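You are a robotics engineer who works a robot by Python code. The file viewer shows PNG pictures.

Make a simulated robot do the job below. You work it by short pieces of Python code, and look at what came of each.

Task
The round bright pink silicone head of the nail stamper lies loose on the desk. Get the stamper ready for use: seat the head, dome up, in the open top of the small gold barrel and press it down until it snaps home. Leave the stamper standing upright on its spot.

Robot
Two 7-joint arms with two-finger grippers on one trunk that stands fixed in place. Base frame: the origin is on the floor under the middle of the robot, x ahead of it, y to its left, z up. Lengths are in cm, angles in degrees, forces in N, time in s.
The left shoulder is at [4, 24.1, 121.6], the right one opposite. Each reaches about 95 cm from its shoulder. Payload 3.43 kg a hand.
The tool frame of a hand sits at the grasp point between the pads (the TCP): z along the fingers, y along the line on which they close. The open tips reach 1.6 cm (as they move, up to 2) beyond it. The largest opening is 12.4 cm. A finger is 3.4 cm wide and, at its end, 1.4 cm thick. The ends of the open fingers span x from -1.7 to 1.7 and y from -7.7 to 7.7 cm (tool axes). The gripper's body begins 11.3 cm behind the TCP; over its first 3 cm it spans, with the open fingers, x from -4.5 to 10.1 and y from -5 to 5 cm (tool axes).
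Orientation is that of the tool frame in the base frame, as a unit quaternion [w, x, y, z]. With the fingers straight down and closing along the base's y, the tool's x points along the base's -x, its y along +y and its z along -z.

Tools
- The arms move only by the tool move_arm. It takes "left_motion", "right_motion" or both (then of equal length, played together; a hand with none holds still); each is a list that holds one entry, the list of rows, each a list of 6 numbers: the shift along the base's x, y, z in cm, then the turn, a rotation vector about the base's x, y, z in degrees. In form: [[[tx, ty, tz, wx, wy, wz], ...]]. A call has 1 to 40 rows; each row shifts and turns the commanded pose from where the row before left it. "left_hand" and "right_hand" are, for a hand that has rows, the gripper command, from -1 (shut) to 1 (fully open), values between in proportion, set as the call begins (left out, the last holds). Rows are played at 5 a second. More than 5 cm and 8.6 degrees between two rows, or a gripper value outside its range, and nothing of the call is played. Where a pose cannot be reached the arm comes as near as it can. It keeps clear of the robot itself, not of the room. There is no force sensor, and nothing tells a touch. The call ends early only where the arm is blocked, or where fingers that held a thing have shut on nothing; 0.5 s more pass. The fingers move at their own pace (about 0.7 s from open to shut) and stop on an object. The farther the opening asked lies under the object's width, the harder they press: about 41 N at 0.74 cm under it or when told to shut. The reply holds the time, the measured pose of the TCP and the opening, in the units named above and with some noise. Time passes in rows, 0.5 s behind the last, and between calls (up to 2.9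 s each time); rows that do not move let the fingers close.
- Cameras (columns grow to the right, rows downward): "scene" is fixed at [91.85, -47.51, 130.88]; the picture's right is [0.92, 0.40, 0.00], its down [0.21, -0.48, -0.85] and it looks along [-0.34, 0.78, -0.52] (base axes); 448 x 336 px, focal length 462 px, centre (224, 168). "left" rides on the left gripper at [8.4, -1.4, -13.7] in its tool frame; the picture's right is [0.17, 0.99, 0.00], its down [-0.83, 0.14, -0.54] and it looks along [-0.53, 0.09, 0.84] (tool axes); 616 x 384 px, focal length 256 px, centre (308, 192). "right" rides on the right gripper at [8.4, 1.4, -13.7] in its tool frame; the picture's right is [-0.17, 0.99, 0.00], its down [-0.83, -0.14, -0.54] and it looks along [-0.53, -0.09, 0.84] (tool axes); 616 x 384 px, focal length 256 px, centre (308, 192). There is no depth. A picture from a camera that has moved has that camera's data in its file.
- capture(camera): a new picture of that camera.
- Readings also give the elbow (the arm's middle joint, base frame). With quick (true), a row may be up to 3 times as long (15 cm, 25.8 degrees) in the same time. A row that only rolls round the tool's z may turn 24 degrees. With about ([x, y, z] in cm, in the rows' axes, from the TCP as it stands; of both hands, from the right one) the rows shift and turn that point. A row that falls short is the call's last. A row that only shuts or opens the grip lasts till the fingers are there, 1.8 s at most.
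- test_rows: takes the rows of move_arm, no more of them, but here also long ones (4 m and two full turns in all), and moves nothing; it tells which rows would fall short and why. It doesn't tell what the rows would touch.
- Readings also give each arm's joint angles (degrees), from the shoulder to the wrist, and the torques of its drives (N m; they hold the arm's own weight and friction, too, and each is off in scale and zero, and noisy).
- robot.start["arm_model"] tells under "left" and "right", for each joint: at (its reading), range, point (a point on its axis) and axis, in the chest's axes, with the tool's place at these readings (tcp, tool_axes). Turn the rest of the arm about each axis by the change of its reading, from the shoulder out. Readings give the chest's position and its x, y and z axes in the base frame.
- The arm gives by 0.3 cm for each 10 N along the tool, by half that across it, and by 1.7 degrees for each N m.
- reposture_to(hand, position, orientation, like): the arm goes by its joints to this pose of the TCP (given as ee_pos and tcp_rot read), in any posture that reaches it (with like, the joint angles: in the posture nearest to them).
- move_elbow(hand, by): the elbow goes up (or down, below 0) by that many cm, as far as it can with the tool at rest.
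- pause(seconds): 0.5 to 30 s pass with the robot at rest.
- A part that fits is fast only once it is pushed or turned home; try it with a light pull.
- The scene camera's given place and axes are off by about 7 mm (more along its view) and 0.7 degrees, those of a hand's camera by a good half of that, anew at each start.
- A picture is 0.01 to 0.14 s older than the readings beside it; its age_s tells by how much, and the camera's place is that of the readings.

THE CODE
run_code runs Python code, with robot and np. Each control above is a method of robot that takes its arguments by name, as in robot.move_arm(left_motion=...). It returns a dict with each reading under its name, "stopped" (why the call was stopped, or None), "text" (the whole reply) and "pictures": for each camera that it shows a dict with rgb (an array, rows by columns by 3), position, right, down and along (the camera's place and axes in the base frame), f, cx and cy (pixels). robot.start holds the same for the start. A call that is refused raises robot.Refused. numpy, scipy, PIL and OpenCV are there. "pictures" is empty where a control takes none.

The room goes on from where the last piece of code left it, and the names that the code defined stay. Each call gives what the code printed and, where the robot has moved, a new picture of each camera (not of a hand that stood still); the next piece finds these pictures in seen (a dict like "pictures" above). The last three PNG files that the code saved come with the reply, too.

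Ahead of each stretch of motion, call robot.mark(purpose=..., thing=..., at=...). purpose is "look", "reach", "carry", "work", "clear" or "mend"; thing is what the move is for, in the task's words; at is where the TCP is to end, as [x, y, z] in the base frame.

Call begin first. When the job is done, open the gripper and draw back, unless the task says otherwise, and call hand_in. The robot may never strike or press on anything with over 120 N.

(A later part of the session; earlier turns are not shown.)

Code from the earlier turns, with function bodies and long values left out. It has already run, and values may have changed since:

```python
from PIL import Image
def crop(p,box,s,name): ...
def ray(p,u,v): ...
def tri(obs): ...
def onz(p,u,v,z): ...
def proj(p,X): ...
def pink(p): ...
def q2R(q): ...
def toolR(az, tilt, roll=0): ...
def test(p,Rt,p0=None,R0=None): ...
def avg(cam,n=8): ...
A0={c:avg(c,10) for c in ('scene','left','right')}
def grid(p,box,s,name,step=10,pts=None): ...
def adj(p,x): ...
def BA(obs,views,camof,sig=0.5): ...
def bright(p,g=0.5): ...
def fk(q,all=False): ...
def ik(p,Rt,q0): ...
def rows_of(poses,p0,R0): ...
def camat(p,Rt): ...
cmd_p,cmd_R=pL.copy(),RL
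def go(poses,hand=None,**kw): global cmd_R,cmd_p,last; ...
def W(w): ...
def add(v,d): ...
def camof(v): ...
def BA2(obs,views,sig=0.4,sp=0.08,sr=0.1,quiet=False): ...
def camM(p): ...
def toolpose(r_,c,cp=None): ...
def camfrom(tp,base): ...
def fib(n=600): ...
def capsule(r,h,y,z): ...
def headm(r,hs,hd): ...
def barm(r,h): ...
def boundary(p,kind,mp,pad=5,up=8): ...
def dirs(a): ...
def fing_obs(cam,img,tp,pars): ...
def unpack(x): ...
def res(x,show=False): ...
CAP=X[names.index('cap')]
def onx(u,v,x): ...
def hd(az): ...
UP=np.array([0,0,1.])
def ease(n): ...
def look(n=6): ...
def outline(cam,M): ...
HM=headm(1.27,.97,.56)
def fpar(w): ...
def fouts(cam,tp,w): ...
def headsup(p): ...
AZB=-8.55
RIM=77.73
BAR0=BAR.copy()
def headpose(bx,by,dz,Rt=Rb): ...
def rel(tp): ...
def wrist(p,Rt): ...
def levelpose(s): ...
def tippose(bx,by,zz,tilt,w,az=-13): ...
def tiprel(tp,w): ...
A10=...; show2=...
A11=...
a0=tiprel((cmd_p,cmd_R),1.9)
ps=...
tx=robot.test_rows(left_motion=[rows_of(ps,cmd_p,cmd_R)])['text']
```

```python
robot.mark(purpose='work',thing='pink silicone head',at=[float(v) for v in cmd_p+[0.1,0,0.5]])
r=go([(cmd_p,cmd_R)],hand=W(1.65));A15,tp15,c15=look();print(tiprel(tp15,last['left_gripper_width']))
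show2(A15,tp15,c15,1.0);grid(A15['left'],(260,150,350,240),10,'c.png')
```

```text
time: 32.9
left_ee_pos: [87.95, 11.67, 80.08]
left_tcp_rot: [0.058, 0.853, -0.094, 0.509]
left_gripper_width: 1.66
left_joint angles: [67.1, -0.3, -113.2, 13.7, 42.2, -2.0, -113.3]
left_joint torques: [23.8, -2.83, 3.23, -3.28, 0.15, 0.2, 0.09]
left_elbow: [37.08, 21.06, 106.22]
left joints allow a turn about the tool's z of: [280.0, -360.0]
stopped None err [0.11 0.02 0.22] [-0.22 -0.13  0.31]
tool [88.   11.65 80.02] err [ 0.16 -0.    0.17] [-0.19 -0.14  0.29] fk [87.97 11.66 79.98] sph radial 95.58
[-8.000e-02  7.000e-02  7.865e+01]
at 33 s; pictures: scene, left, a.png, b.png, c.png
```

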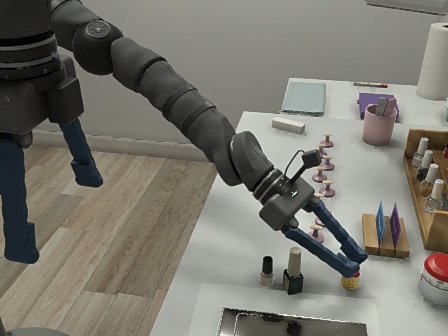

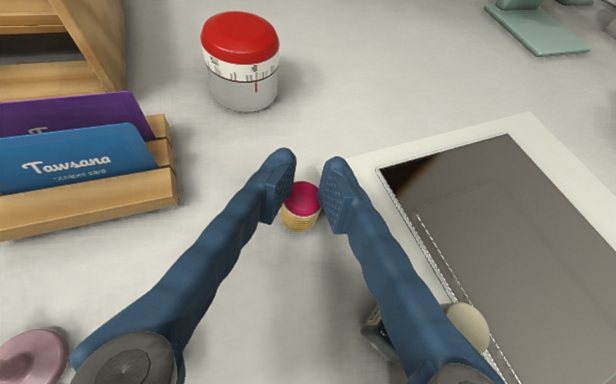

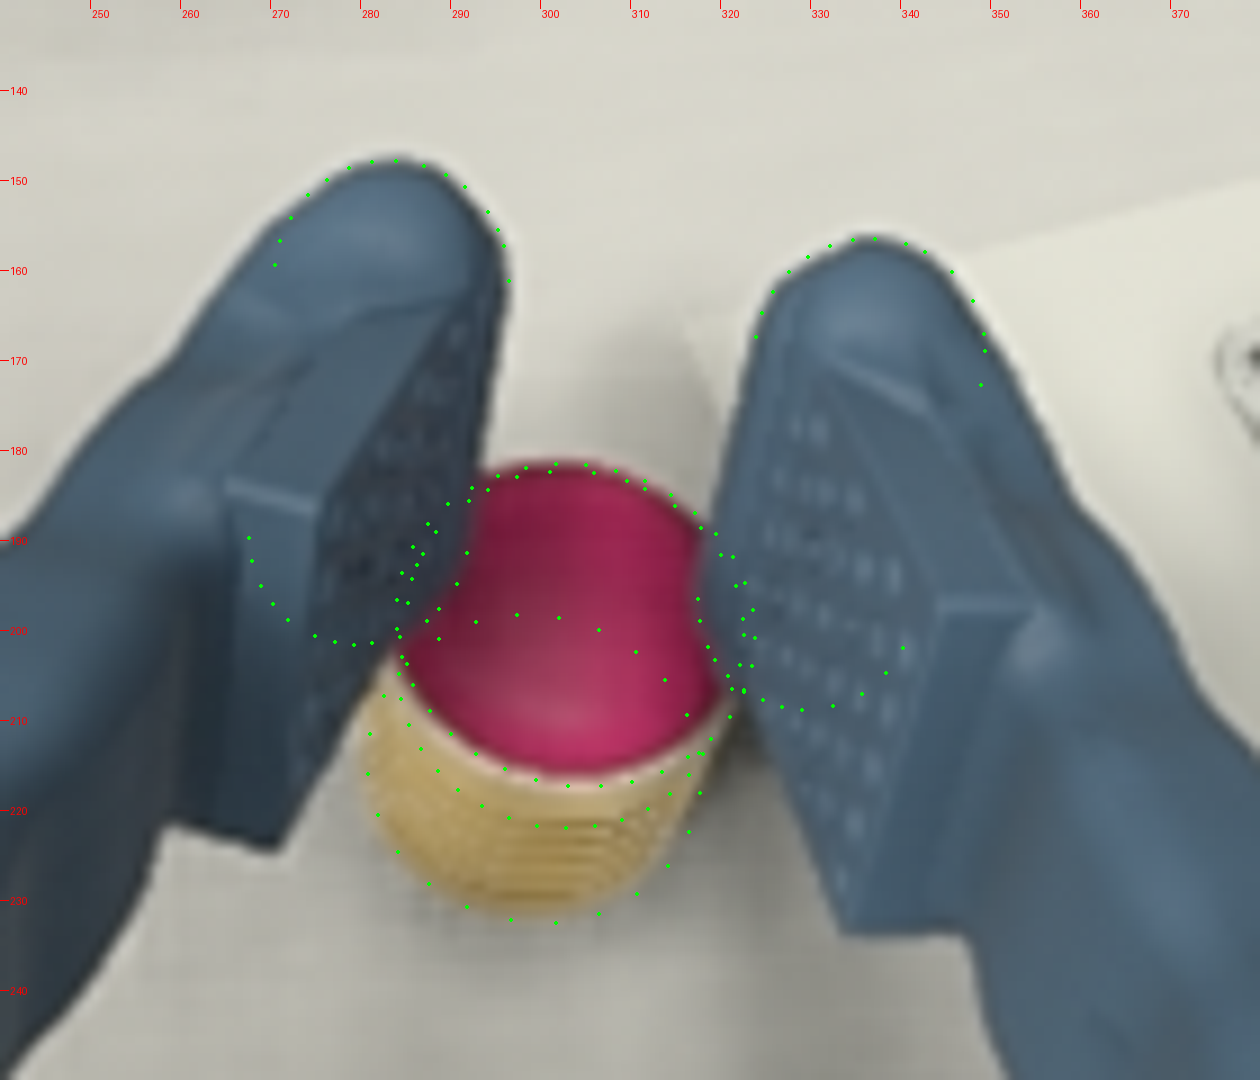

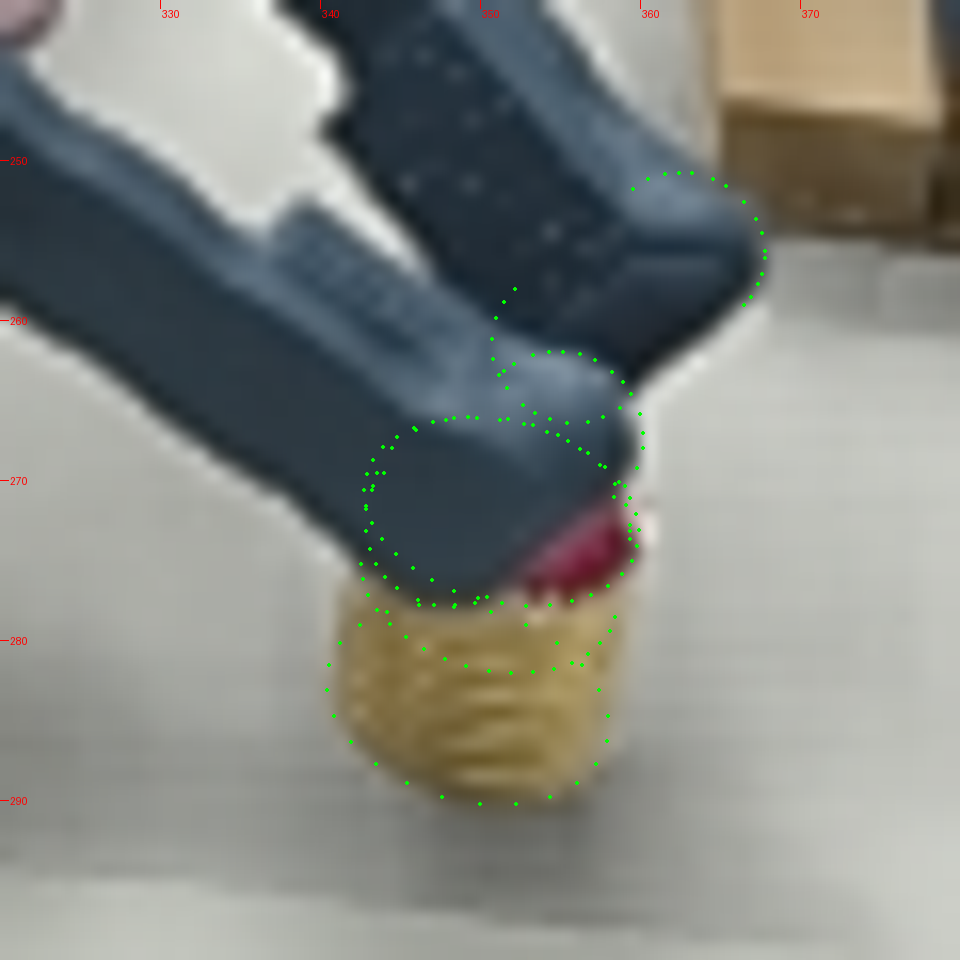

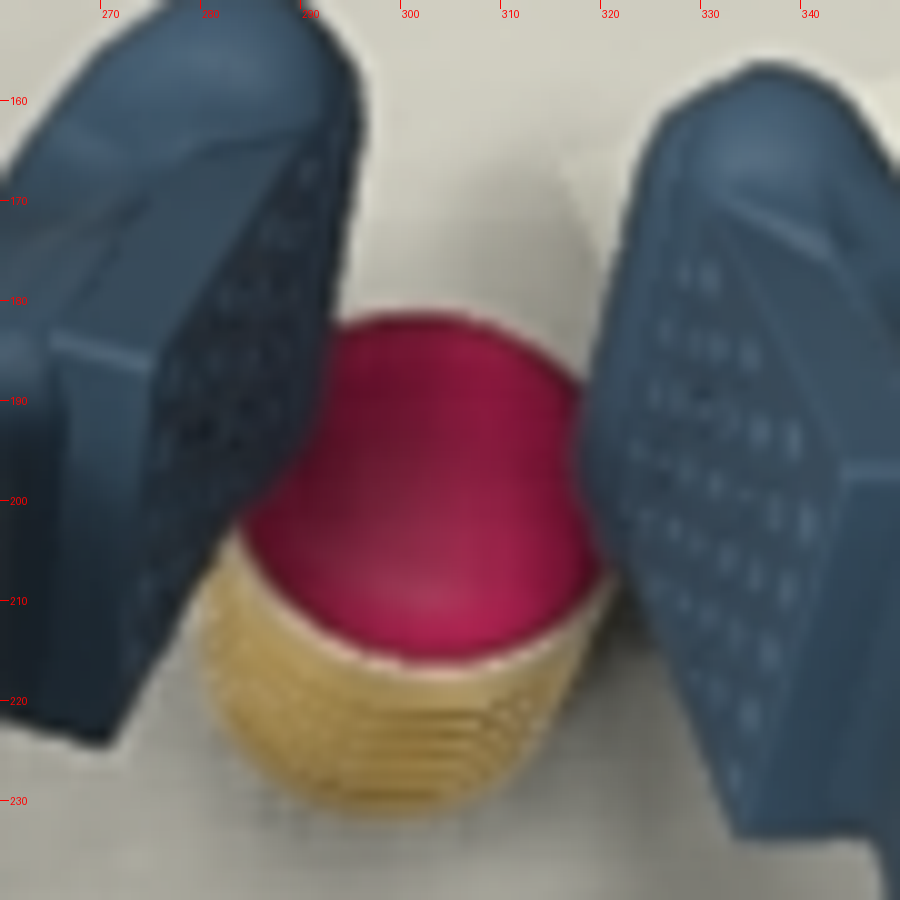

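```python
a0=tiprel((cmd_p,cmd_R),1.65);print(a0)
ps=[tippose(a0[0]+0.1*min(1,3*s),a0[1],a0[2]+0.9*s,61.5,1.65) for s in ease(4)]
tx=robot.test_rows(left_motion=[rows_of(ps,cmd_p,cmd_R)])['text'];print(tx)
if tx.startswith('every'):
    robot.mark(purpose='work',thing='pink silicone head',at=[float(v) for v in ps[-1][0]])
    r=go(ps);A16,tp16,c16=look();print(tiprel(tp16,1.65))
    show2(A16,tp16,c16,1.0);grid(A16['left'],(260,160,350,250),10,'c.png')
```

```text
[-2.400e-01  5.000e-02  7.848e+01]
every row is in reach
time: 34.2
left_ee_pos: [88.08, 11.68, 80.69]
left_tcp_rot: [0.059, 0.854, -0.095, 0.509]
left_gripper_width: 1.6
left_joint angles: [67.2, 3.1, -102.0, 20.4, 33.2, -6.7, -112.9]
left_joint torques: [27.57, -1.87, 4.79, -1.7, 0.14, 0.31, 0.0]
left_elbow: [37.52, 23.28, 106.66]
left joints allow a turn about the tool's z of: [160.0, -360.0]
stopped None err [ 0.14  0.05 -0.07] [-0.25 -0.06  0.17]
tool [88.07 11.59 80.74] err [ 0.14 -0.05 -0.02] [-0.21 -0.05  0.2 ] fk [88.05 11.51 80.77] sph radial 95.34
[1.000e-02 2.000e-02 7.936e+01]
at 34 s; pictures: scene, left, a.png, b.png, c.png
```

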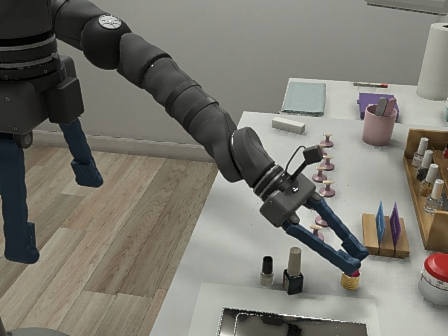

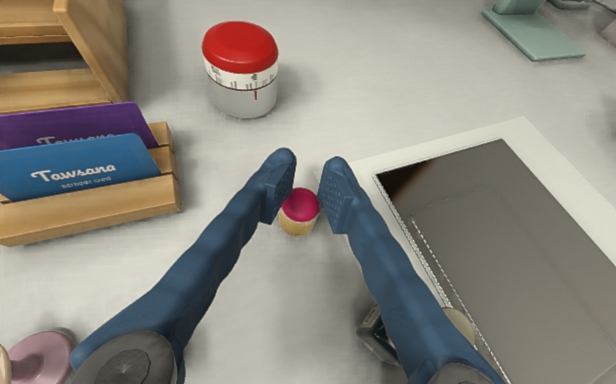

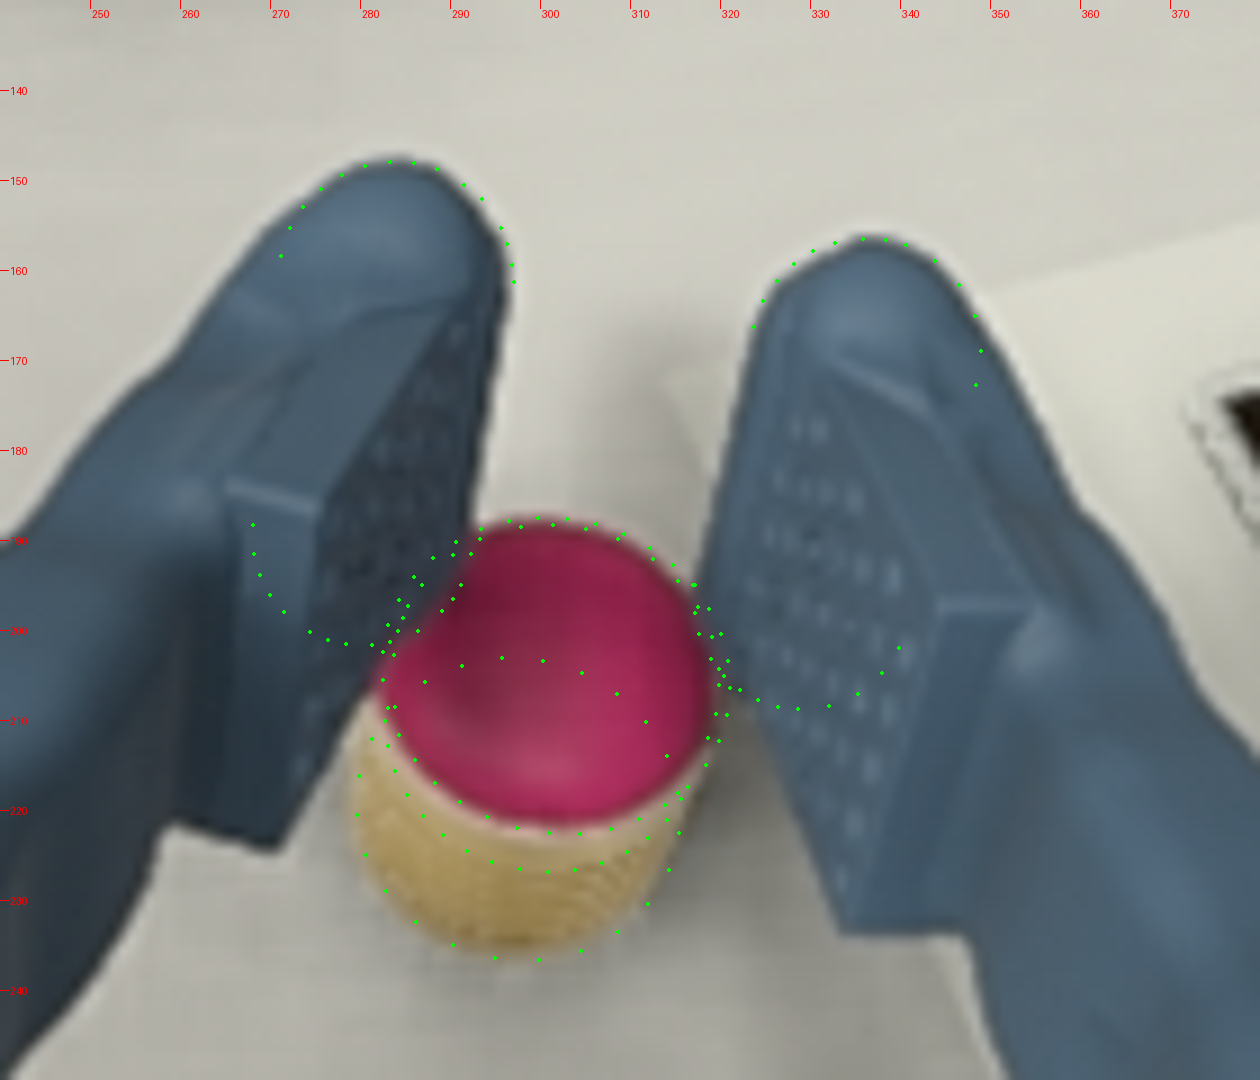

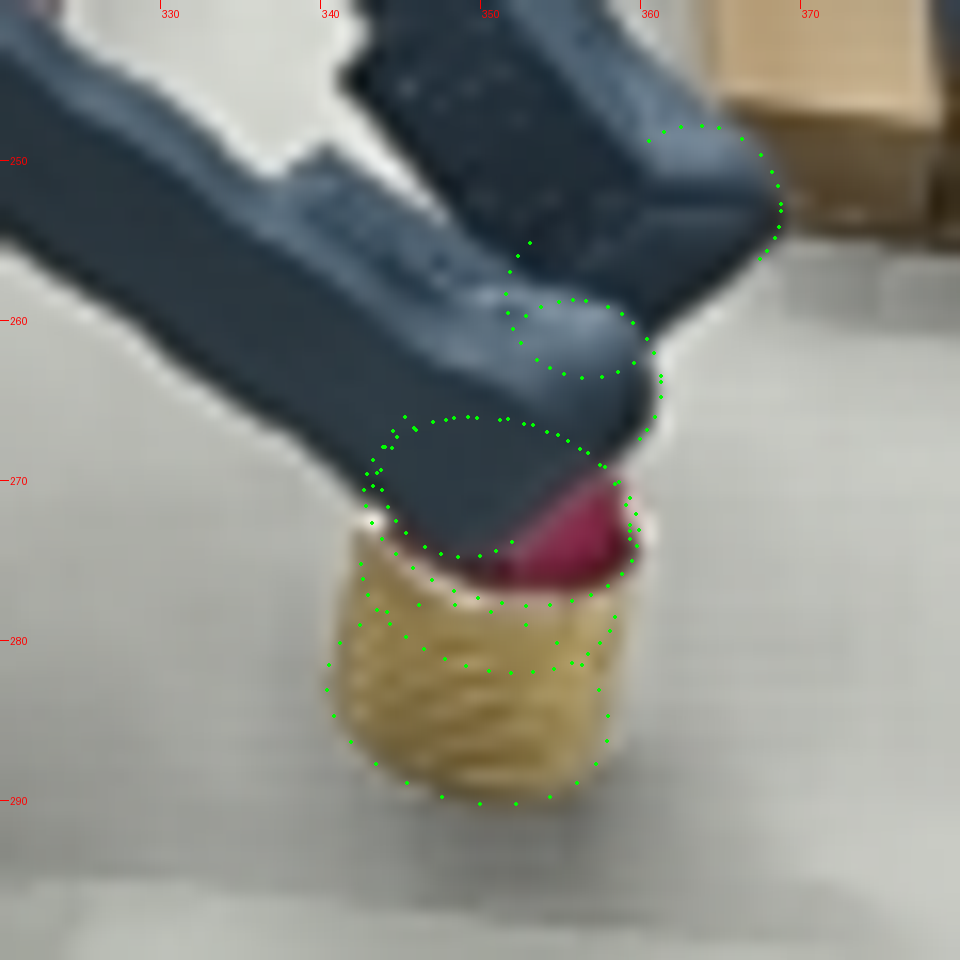

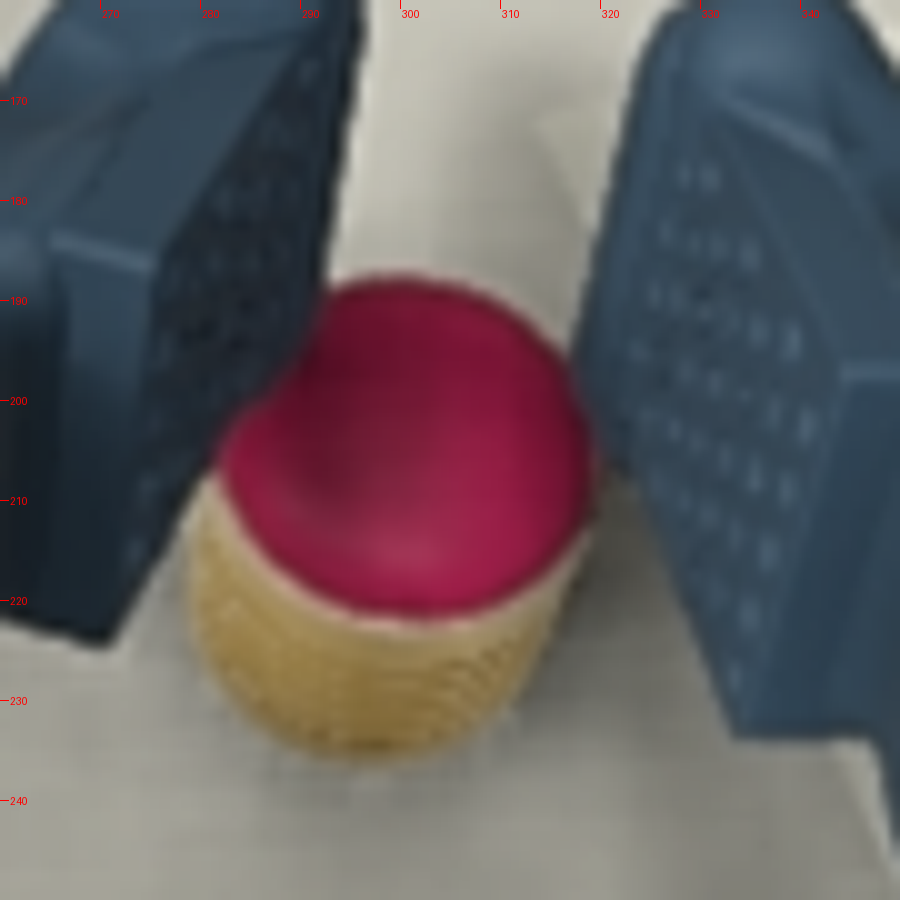

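```python
BAR=BAR0-1.15*hd(AZB)+0.08*hd(AZB+90)
a0=tiprel((cmd_p,cmd_R),0);print(a0)
ps=[]
for s in ease(8):
    q=(1-s)**2*a0+2*s*(1-s)*np.array([-2.7,0.05,79.7])+s*s*np.array([-2.95,0.15,77.4]);ps.append(tippose(*q,61.5,0))
body=np.r_[barm(1.48,2.68)+BAR,HM+[BAR[0],BAR[1],RIM-1]]
from scipy.spatial import cKDTree
kt=cKDTree(body)
print([round(min(kt.query(p+Rt.apply(capsule(.77,1.01,sg*fpar(w)[2],fpar(w)[3])))[0].min() for sg in(1,-1) for w in(0,.8,1.65)),2) for p,Rt in ps],ps[-1][1].inv().apply(CAP-ps[-1][0]))
push=[tippose(-2.95+1.63*s,0.15-0.15*s,77.4,61.5,0) for s in ease(7)];print([wrist(*p).round(2) for p in push])
tx=robot.test_rows(left_motion=[rows_of(ps+push,cmd_p,cmd_R)])['text'];print(tx)
if tx.startswith('every'):
    robot.mark(purpose='reach',thing='gold barrel of the stamper',at=[float(v) for v in ps[-1][0]])
    r=go(ps,hand=-1);A17,tp17,c17=look();print(tiprel(tp17,0))
    show2(A17,tp17,c17,1.0,lb=(240,110,380,230));grid(A17['scene'],(320,240,380,300),14,'c.png')
```

```text
[-0.35  0.   79.47]
[np.float64(0.56), np.float64(0.66), np.float64(0.76), np.float64(0.79), np.float64(0.71), np.float64(0.69), np.float64(0.77), np.float64(0.8)] [ 1.88917456  6.23486626 -5.62188216]
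[np.float64(68.45), np.float64(68.66), np.float64(68.94), np.float64(69.25), np.float64(69.53), np.float64(69.74), np.float64(69.82)]
every row is in reach
time: 36.2
left_ee_pos: [85.53, 12.1, 78.48]
left_tcp_rot: [0.059, 0.854, -0.095, 0.509]
left_gripper_width: 0.03
left_joint angles: [61.3, 10.9, -85.5, 35.7, 12.7, -15.9, -104.6]
left_joint torques: [25.18, -1.66, 7.03, 0.52, -0.15, 0.13, 0.07]
left_elbow: [36.2, 27.95, 104.19]
left joints allow a turn about the tool's z of: [150.0, -280.0]
stopped None err [ 0.14 -0.06 -0.21] [-0.25 -0.06  0.17]
tool [85.5  12.12 78.58] err [ 0.11 -0.04 -0.11] [-0.2  -0.03  0.21] fk [85.45 12.13 78.62] sph radial 93.99
[-2.84  0.12 77.29]
at 36 s; pictures: scene, left, a.png, b.png, c.png
```

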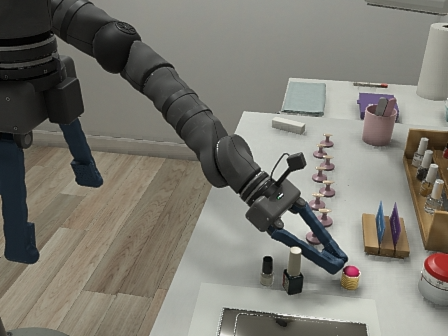

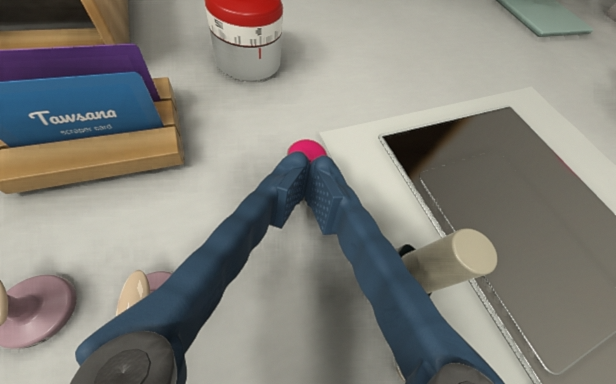

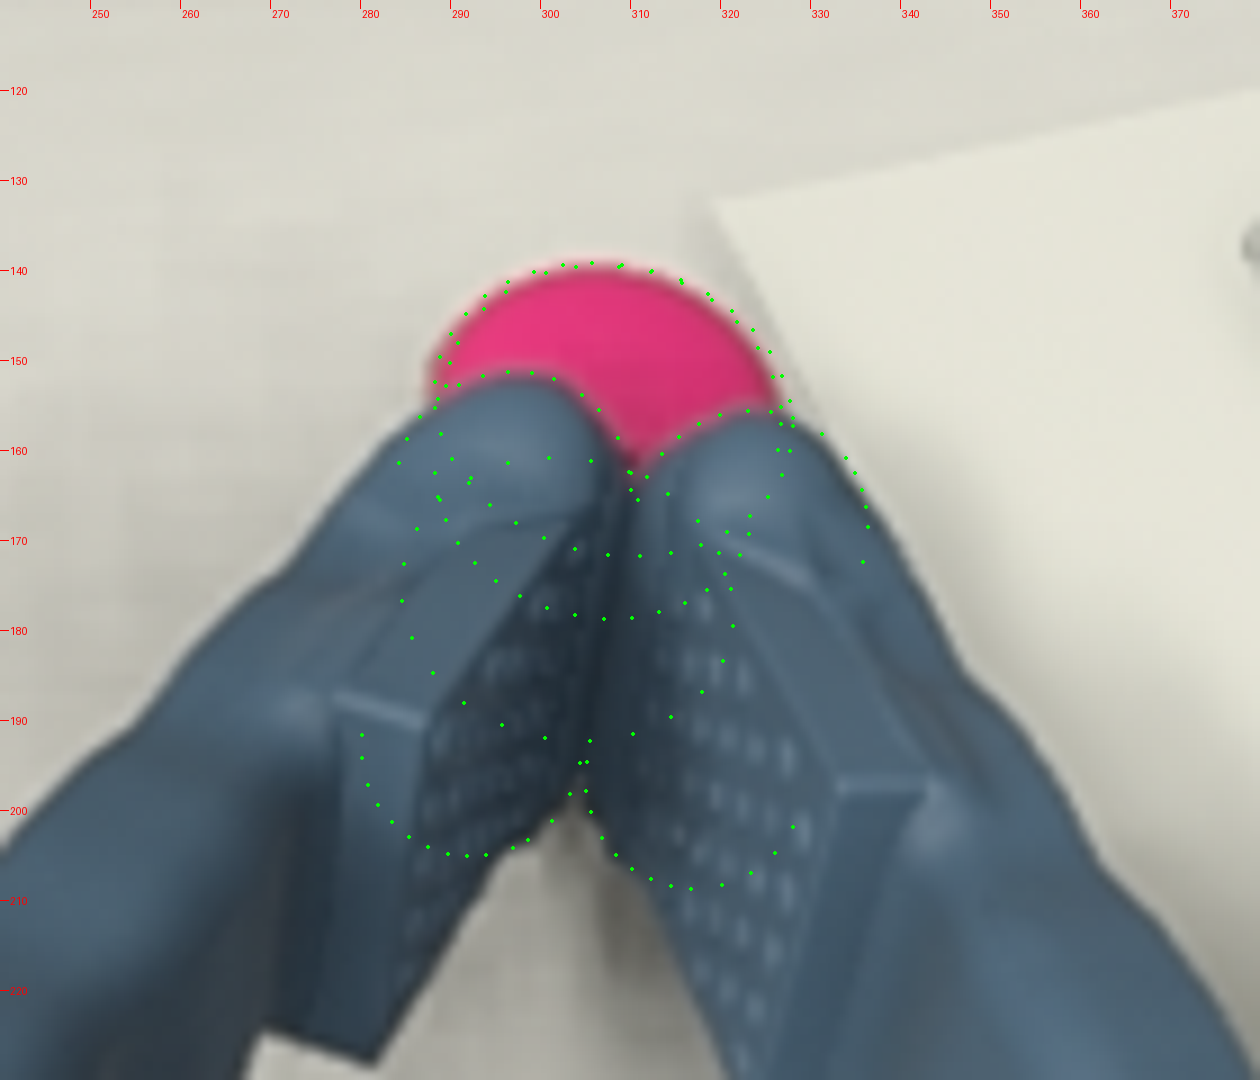

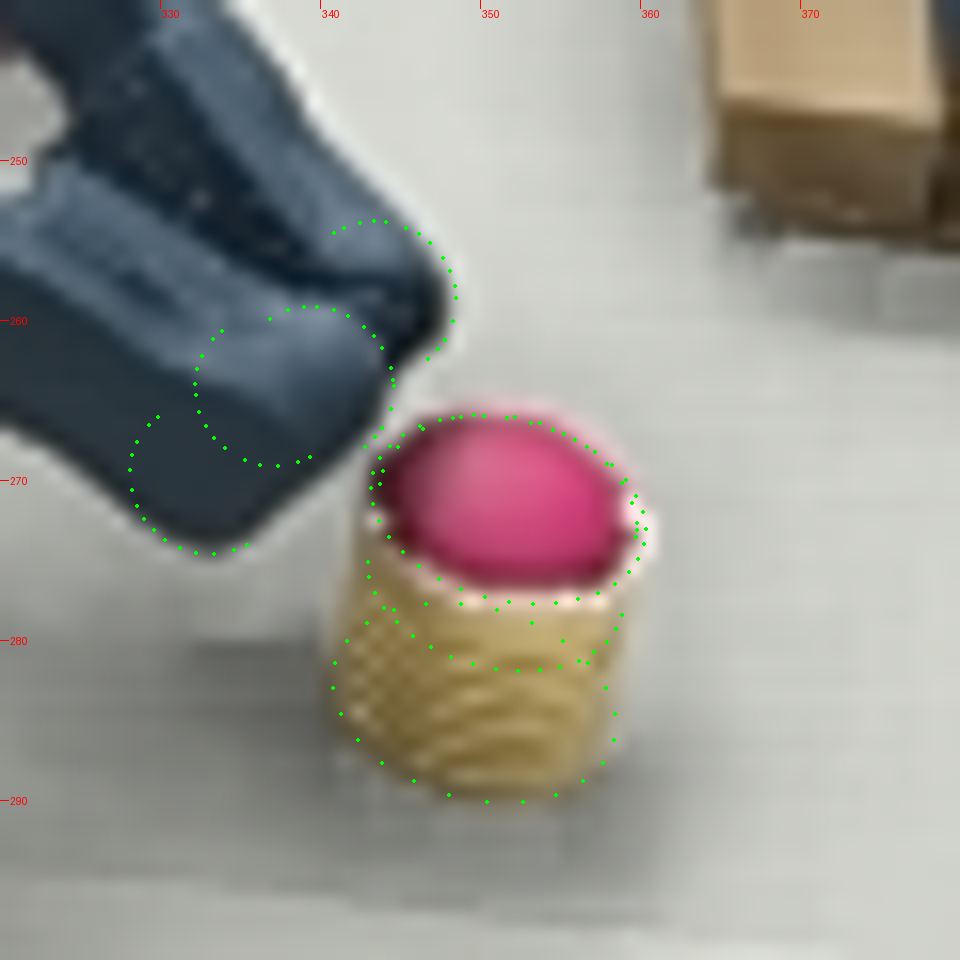

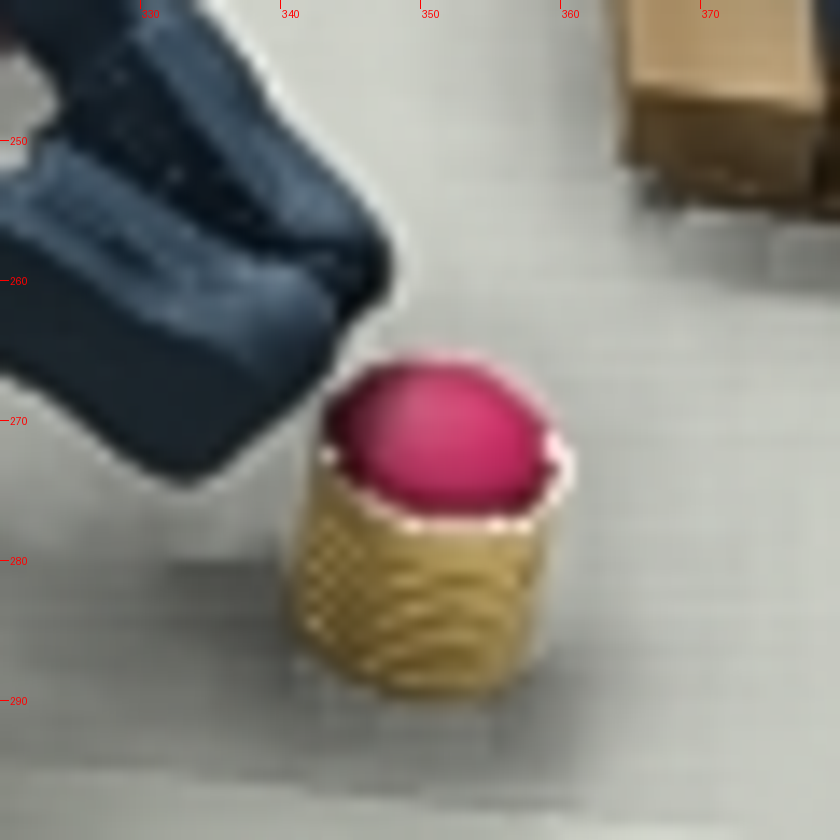

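```python
push=[tippose(-2.95+1.57*s,0.15-0.02*s,77.4+0.03*s,61.5,0) for s in ease(7)]
tx=robot.test_rows(left_motion=[rows_of(push,cmd_p,cmd_R)])['text'];print(tx)
if tx.startswith('every'):
    robot.mark(purpose='work',thing='gold barrel of the stamper',at=[float(v) for v in push[-1][0]])
    r=go(push);A18,tp18,c18=look();print(tiprel(tp18,0))
    BAR=BAR0.copy();show2(A18,tp18,c18,1.0,lb=(240,110,380,230))
    im=np.concatenate([A['scene']['rgb'][250:300,335:375] for A in(A0,A17,A18)],1);Image.fromarray(im).resize((120*12,600),Image.BICUBIC).save('c.png')
```

```text
every row is in reach
time: 37.8
left_ee_pos: [87.15, 11.97, 78.6]
left_tcp_rot: [0.059, 0.854, -0.095, 0.509]
left_gripper_width: 0.03
left_joint angles: [63.9, 4.2, -93.5, 21.5, 19.9, -7.1, -108.2]
left_joint torques: [26.8, -2.3, 4.93, -0.98, 0.11, 0.19, 0.08]
left_elbow: [36.67, 23.8, 105.41]
left joints allow a turn about the tool's z of: [170.0, -360.0]
stopped None err [ 0.21  0.06 -0.12] [-0.25 -0.06  0.17]
tool [87.04 11.93 78.7 ] err [ 0.1   0.02 -0.02] [-0.28 -0.03  0.22] fk [87.05 12.   78.72] sph radial 95.31
[-1.28  0.16 77.41]
at 38 s; pictures: scene, left, a.png, b.png, c.png
```

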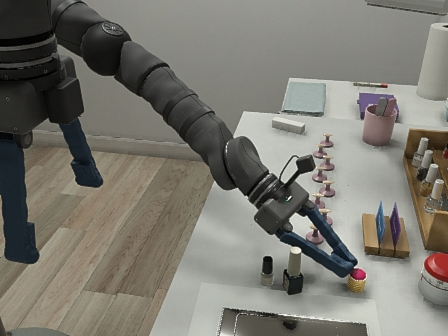

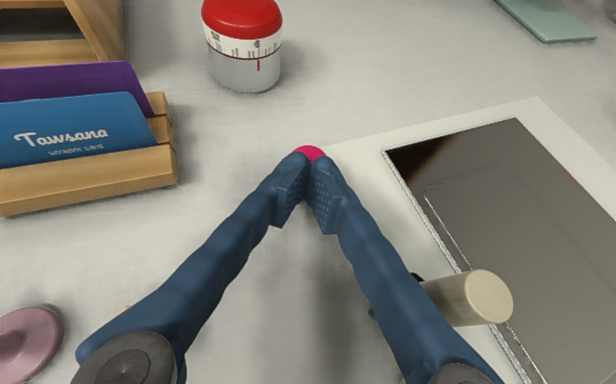

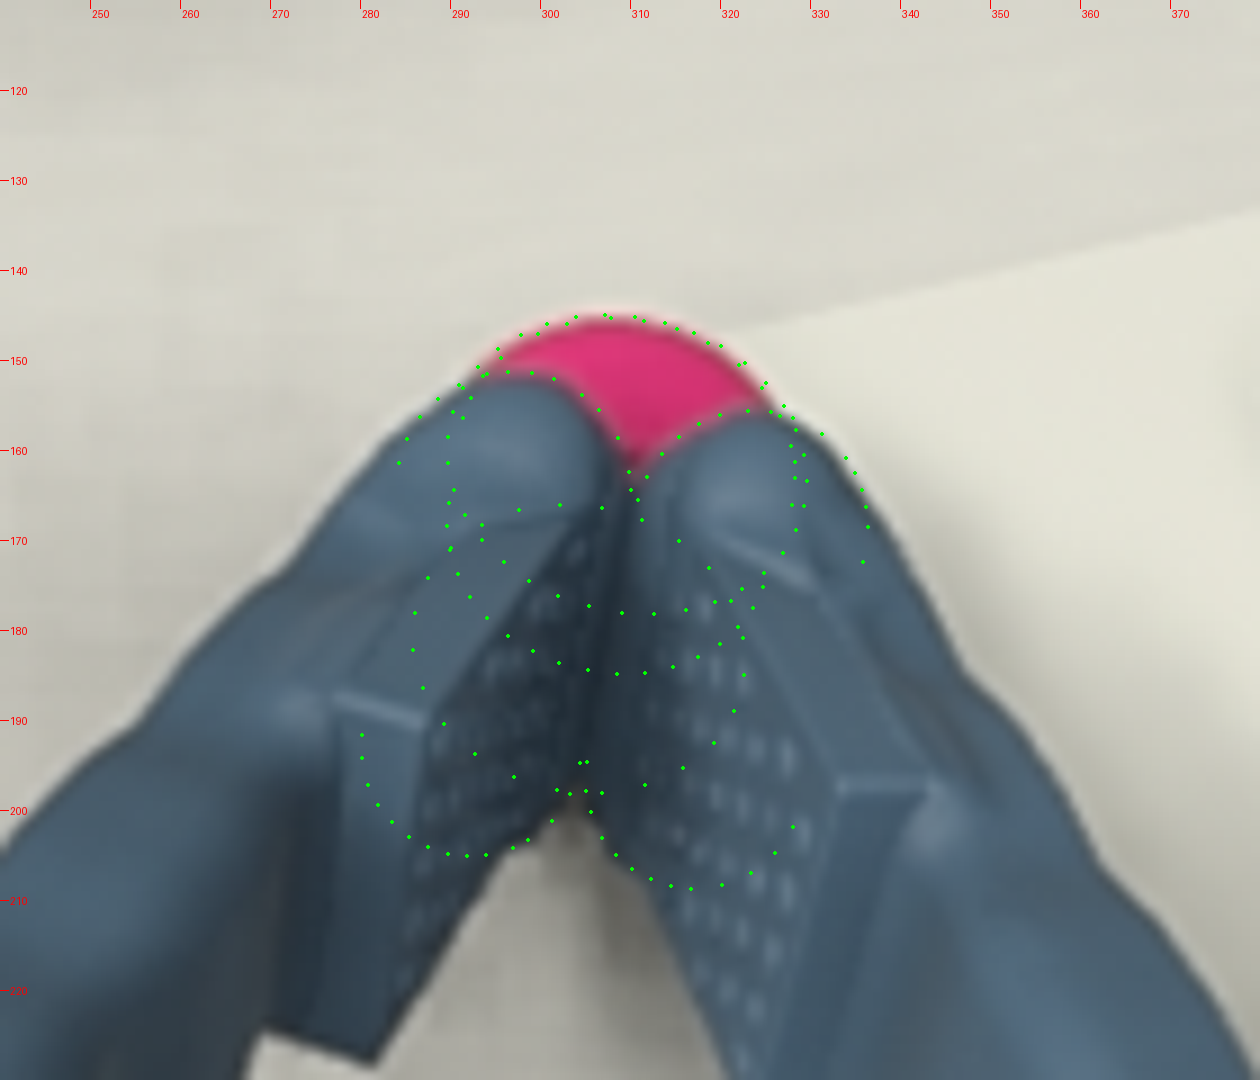

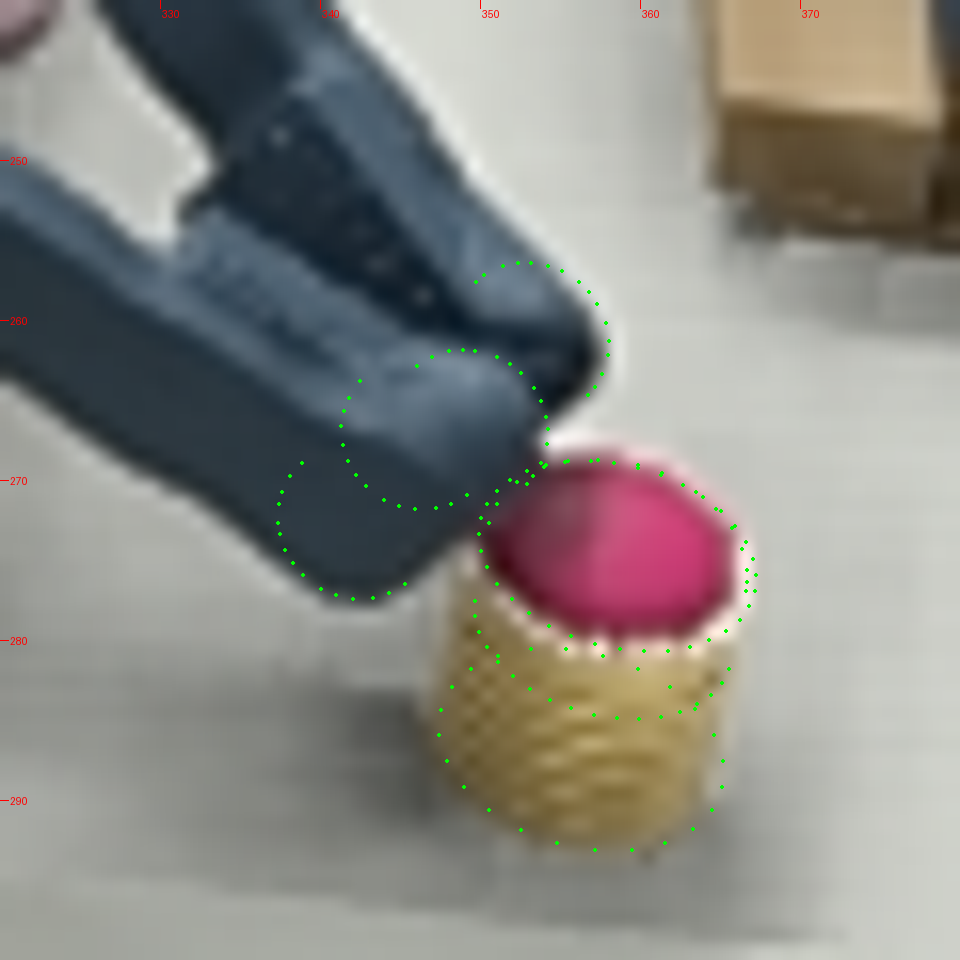

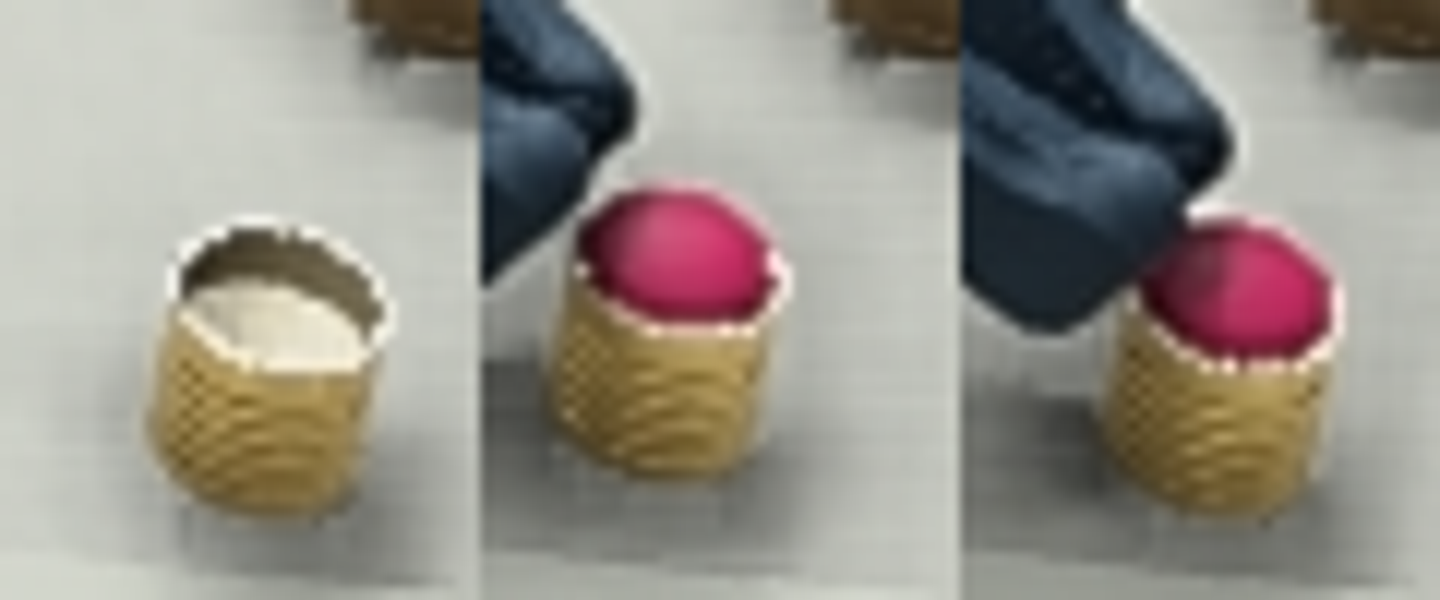

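```python
p0=cmd_p.copy();p1=p0+np.array([-9,1.9,9.]);p2=p0+np.array([-18,3.8,17.])
a=[(p0+(p1-p0)*s,cmd_R) for s in (.04,.14,.32,.56,.8,1)];b_=[(p1+(p2-p1)*s,cmd_R) for s in (.25,.52,.76,.92,1)]
tx=robot.test_rows(left_motion=[rows_of(a+b_,cmd_p,cmd_R)])['text'];print(tx)
if tx.startswith('every'):
    robot.mark(purpose='clear',thing='nail stamper',at=[float(v) for v in p2])
    go(a);go(b_,hand=1);A19,tp19,c19=look()
    im=np.concatenate([A['scene']['rgb'][170:320,215:448] for A in(A0,A19)],0);Image.fromarray(im).resize((233*4,1200),Image.BICUBIC).save('a.png')
    u,v=proj(c19,BAR0+UP*2).round().astype(int);grid(A19['left'],(u-30,v-30,u+30,v+30),12,'b.png')
```

```text
every row is in reach
time: 39.5
left_ee_pos: [78.03, 13.96, 87.56]
left_tcp_rot: [0.059, 0.854, -0.097, 0.508]
left_gripper_width: 0.03
left_joint angles: [62.0, 31.9, -81.3, 79.5, 22.8, -43.3, -100.3]
left_joint torques: [23.39, 1.04, 10.39, 2.1, -0.38, 0.15, -0.01]
left_elbow: [33.32, 40.71, 106.88]
left joints allow a turn about the tool's z of: [140.0, -220.0]
stopped None err [ 0.09  0.15 -0.16] [-0.13  0.02 -0.04]
time: 41.0
left_ee_pos: [68.96, 15.73, 95.74]
left_tcp_rot: [0.058, 0.853, -0.096, 0.51]
left_gripper_width: 12.4
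left_joint angles: [63.3, 45.5, -78.6, 107.8, 31.3, -61.5, -94.5]
left_joint torques: [20.13, 2.55, 10.85, 2.17, -0.57, -0.16, 0.0]
left_elbow: [29.34, 47.81, 109.59]
left joints allow a turn about the tool's z of: [130.0, -250.0]
stopped None err [0.02 0.02 0.02] [-0.11 -0.24  0.12]
tool [68.96 15.71 95.77] err [ 0.02 -0.    0.05] [-0.12 -0.22  0.1 ] fk [68.98 15.69 95.82] sph radial 71.37
at 41 s; pictures: scene, left, a.png, b.png
```

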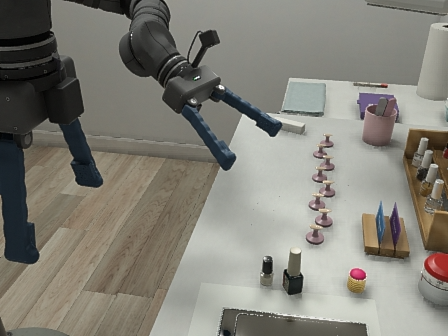

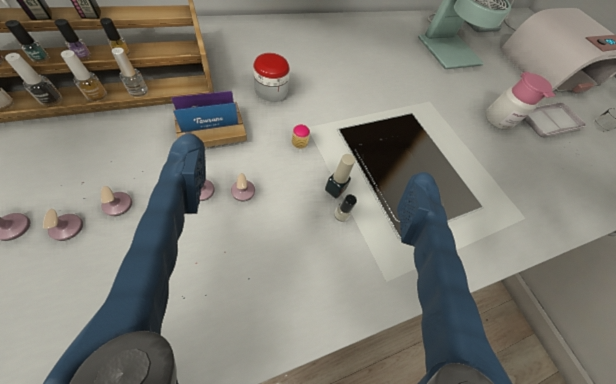

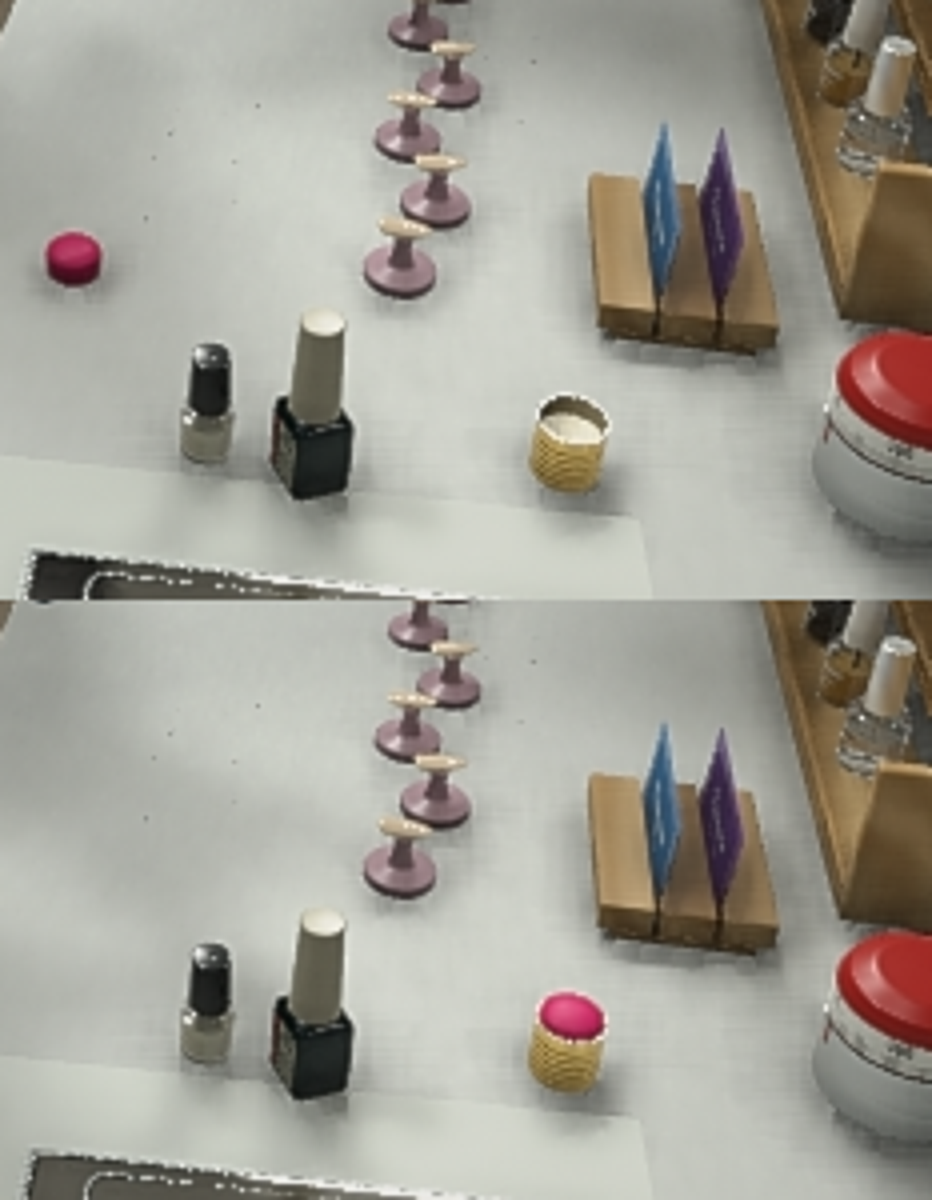

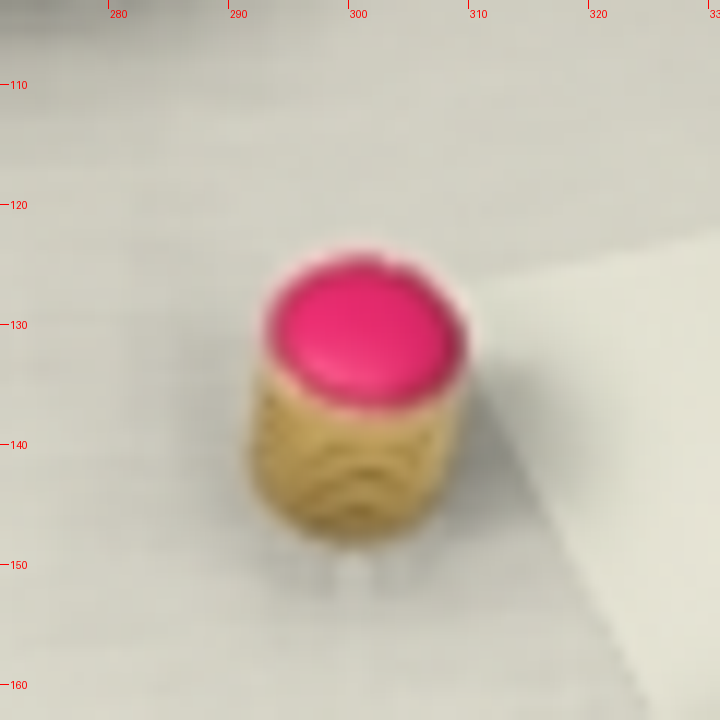

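Request:
hand_in()

```text
Handed in.
```

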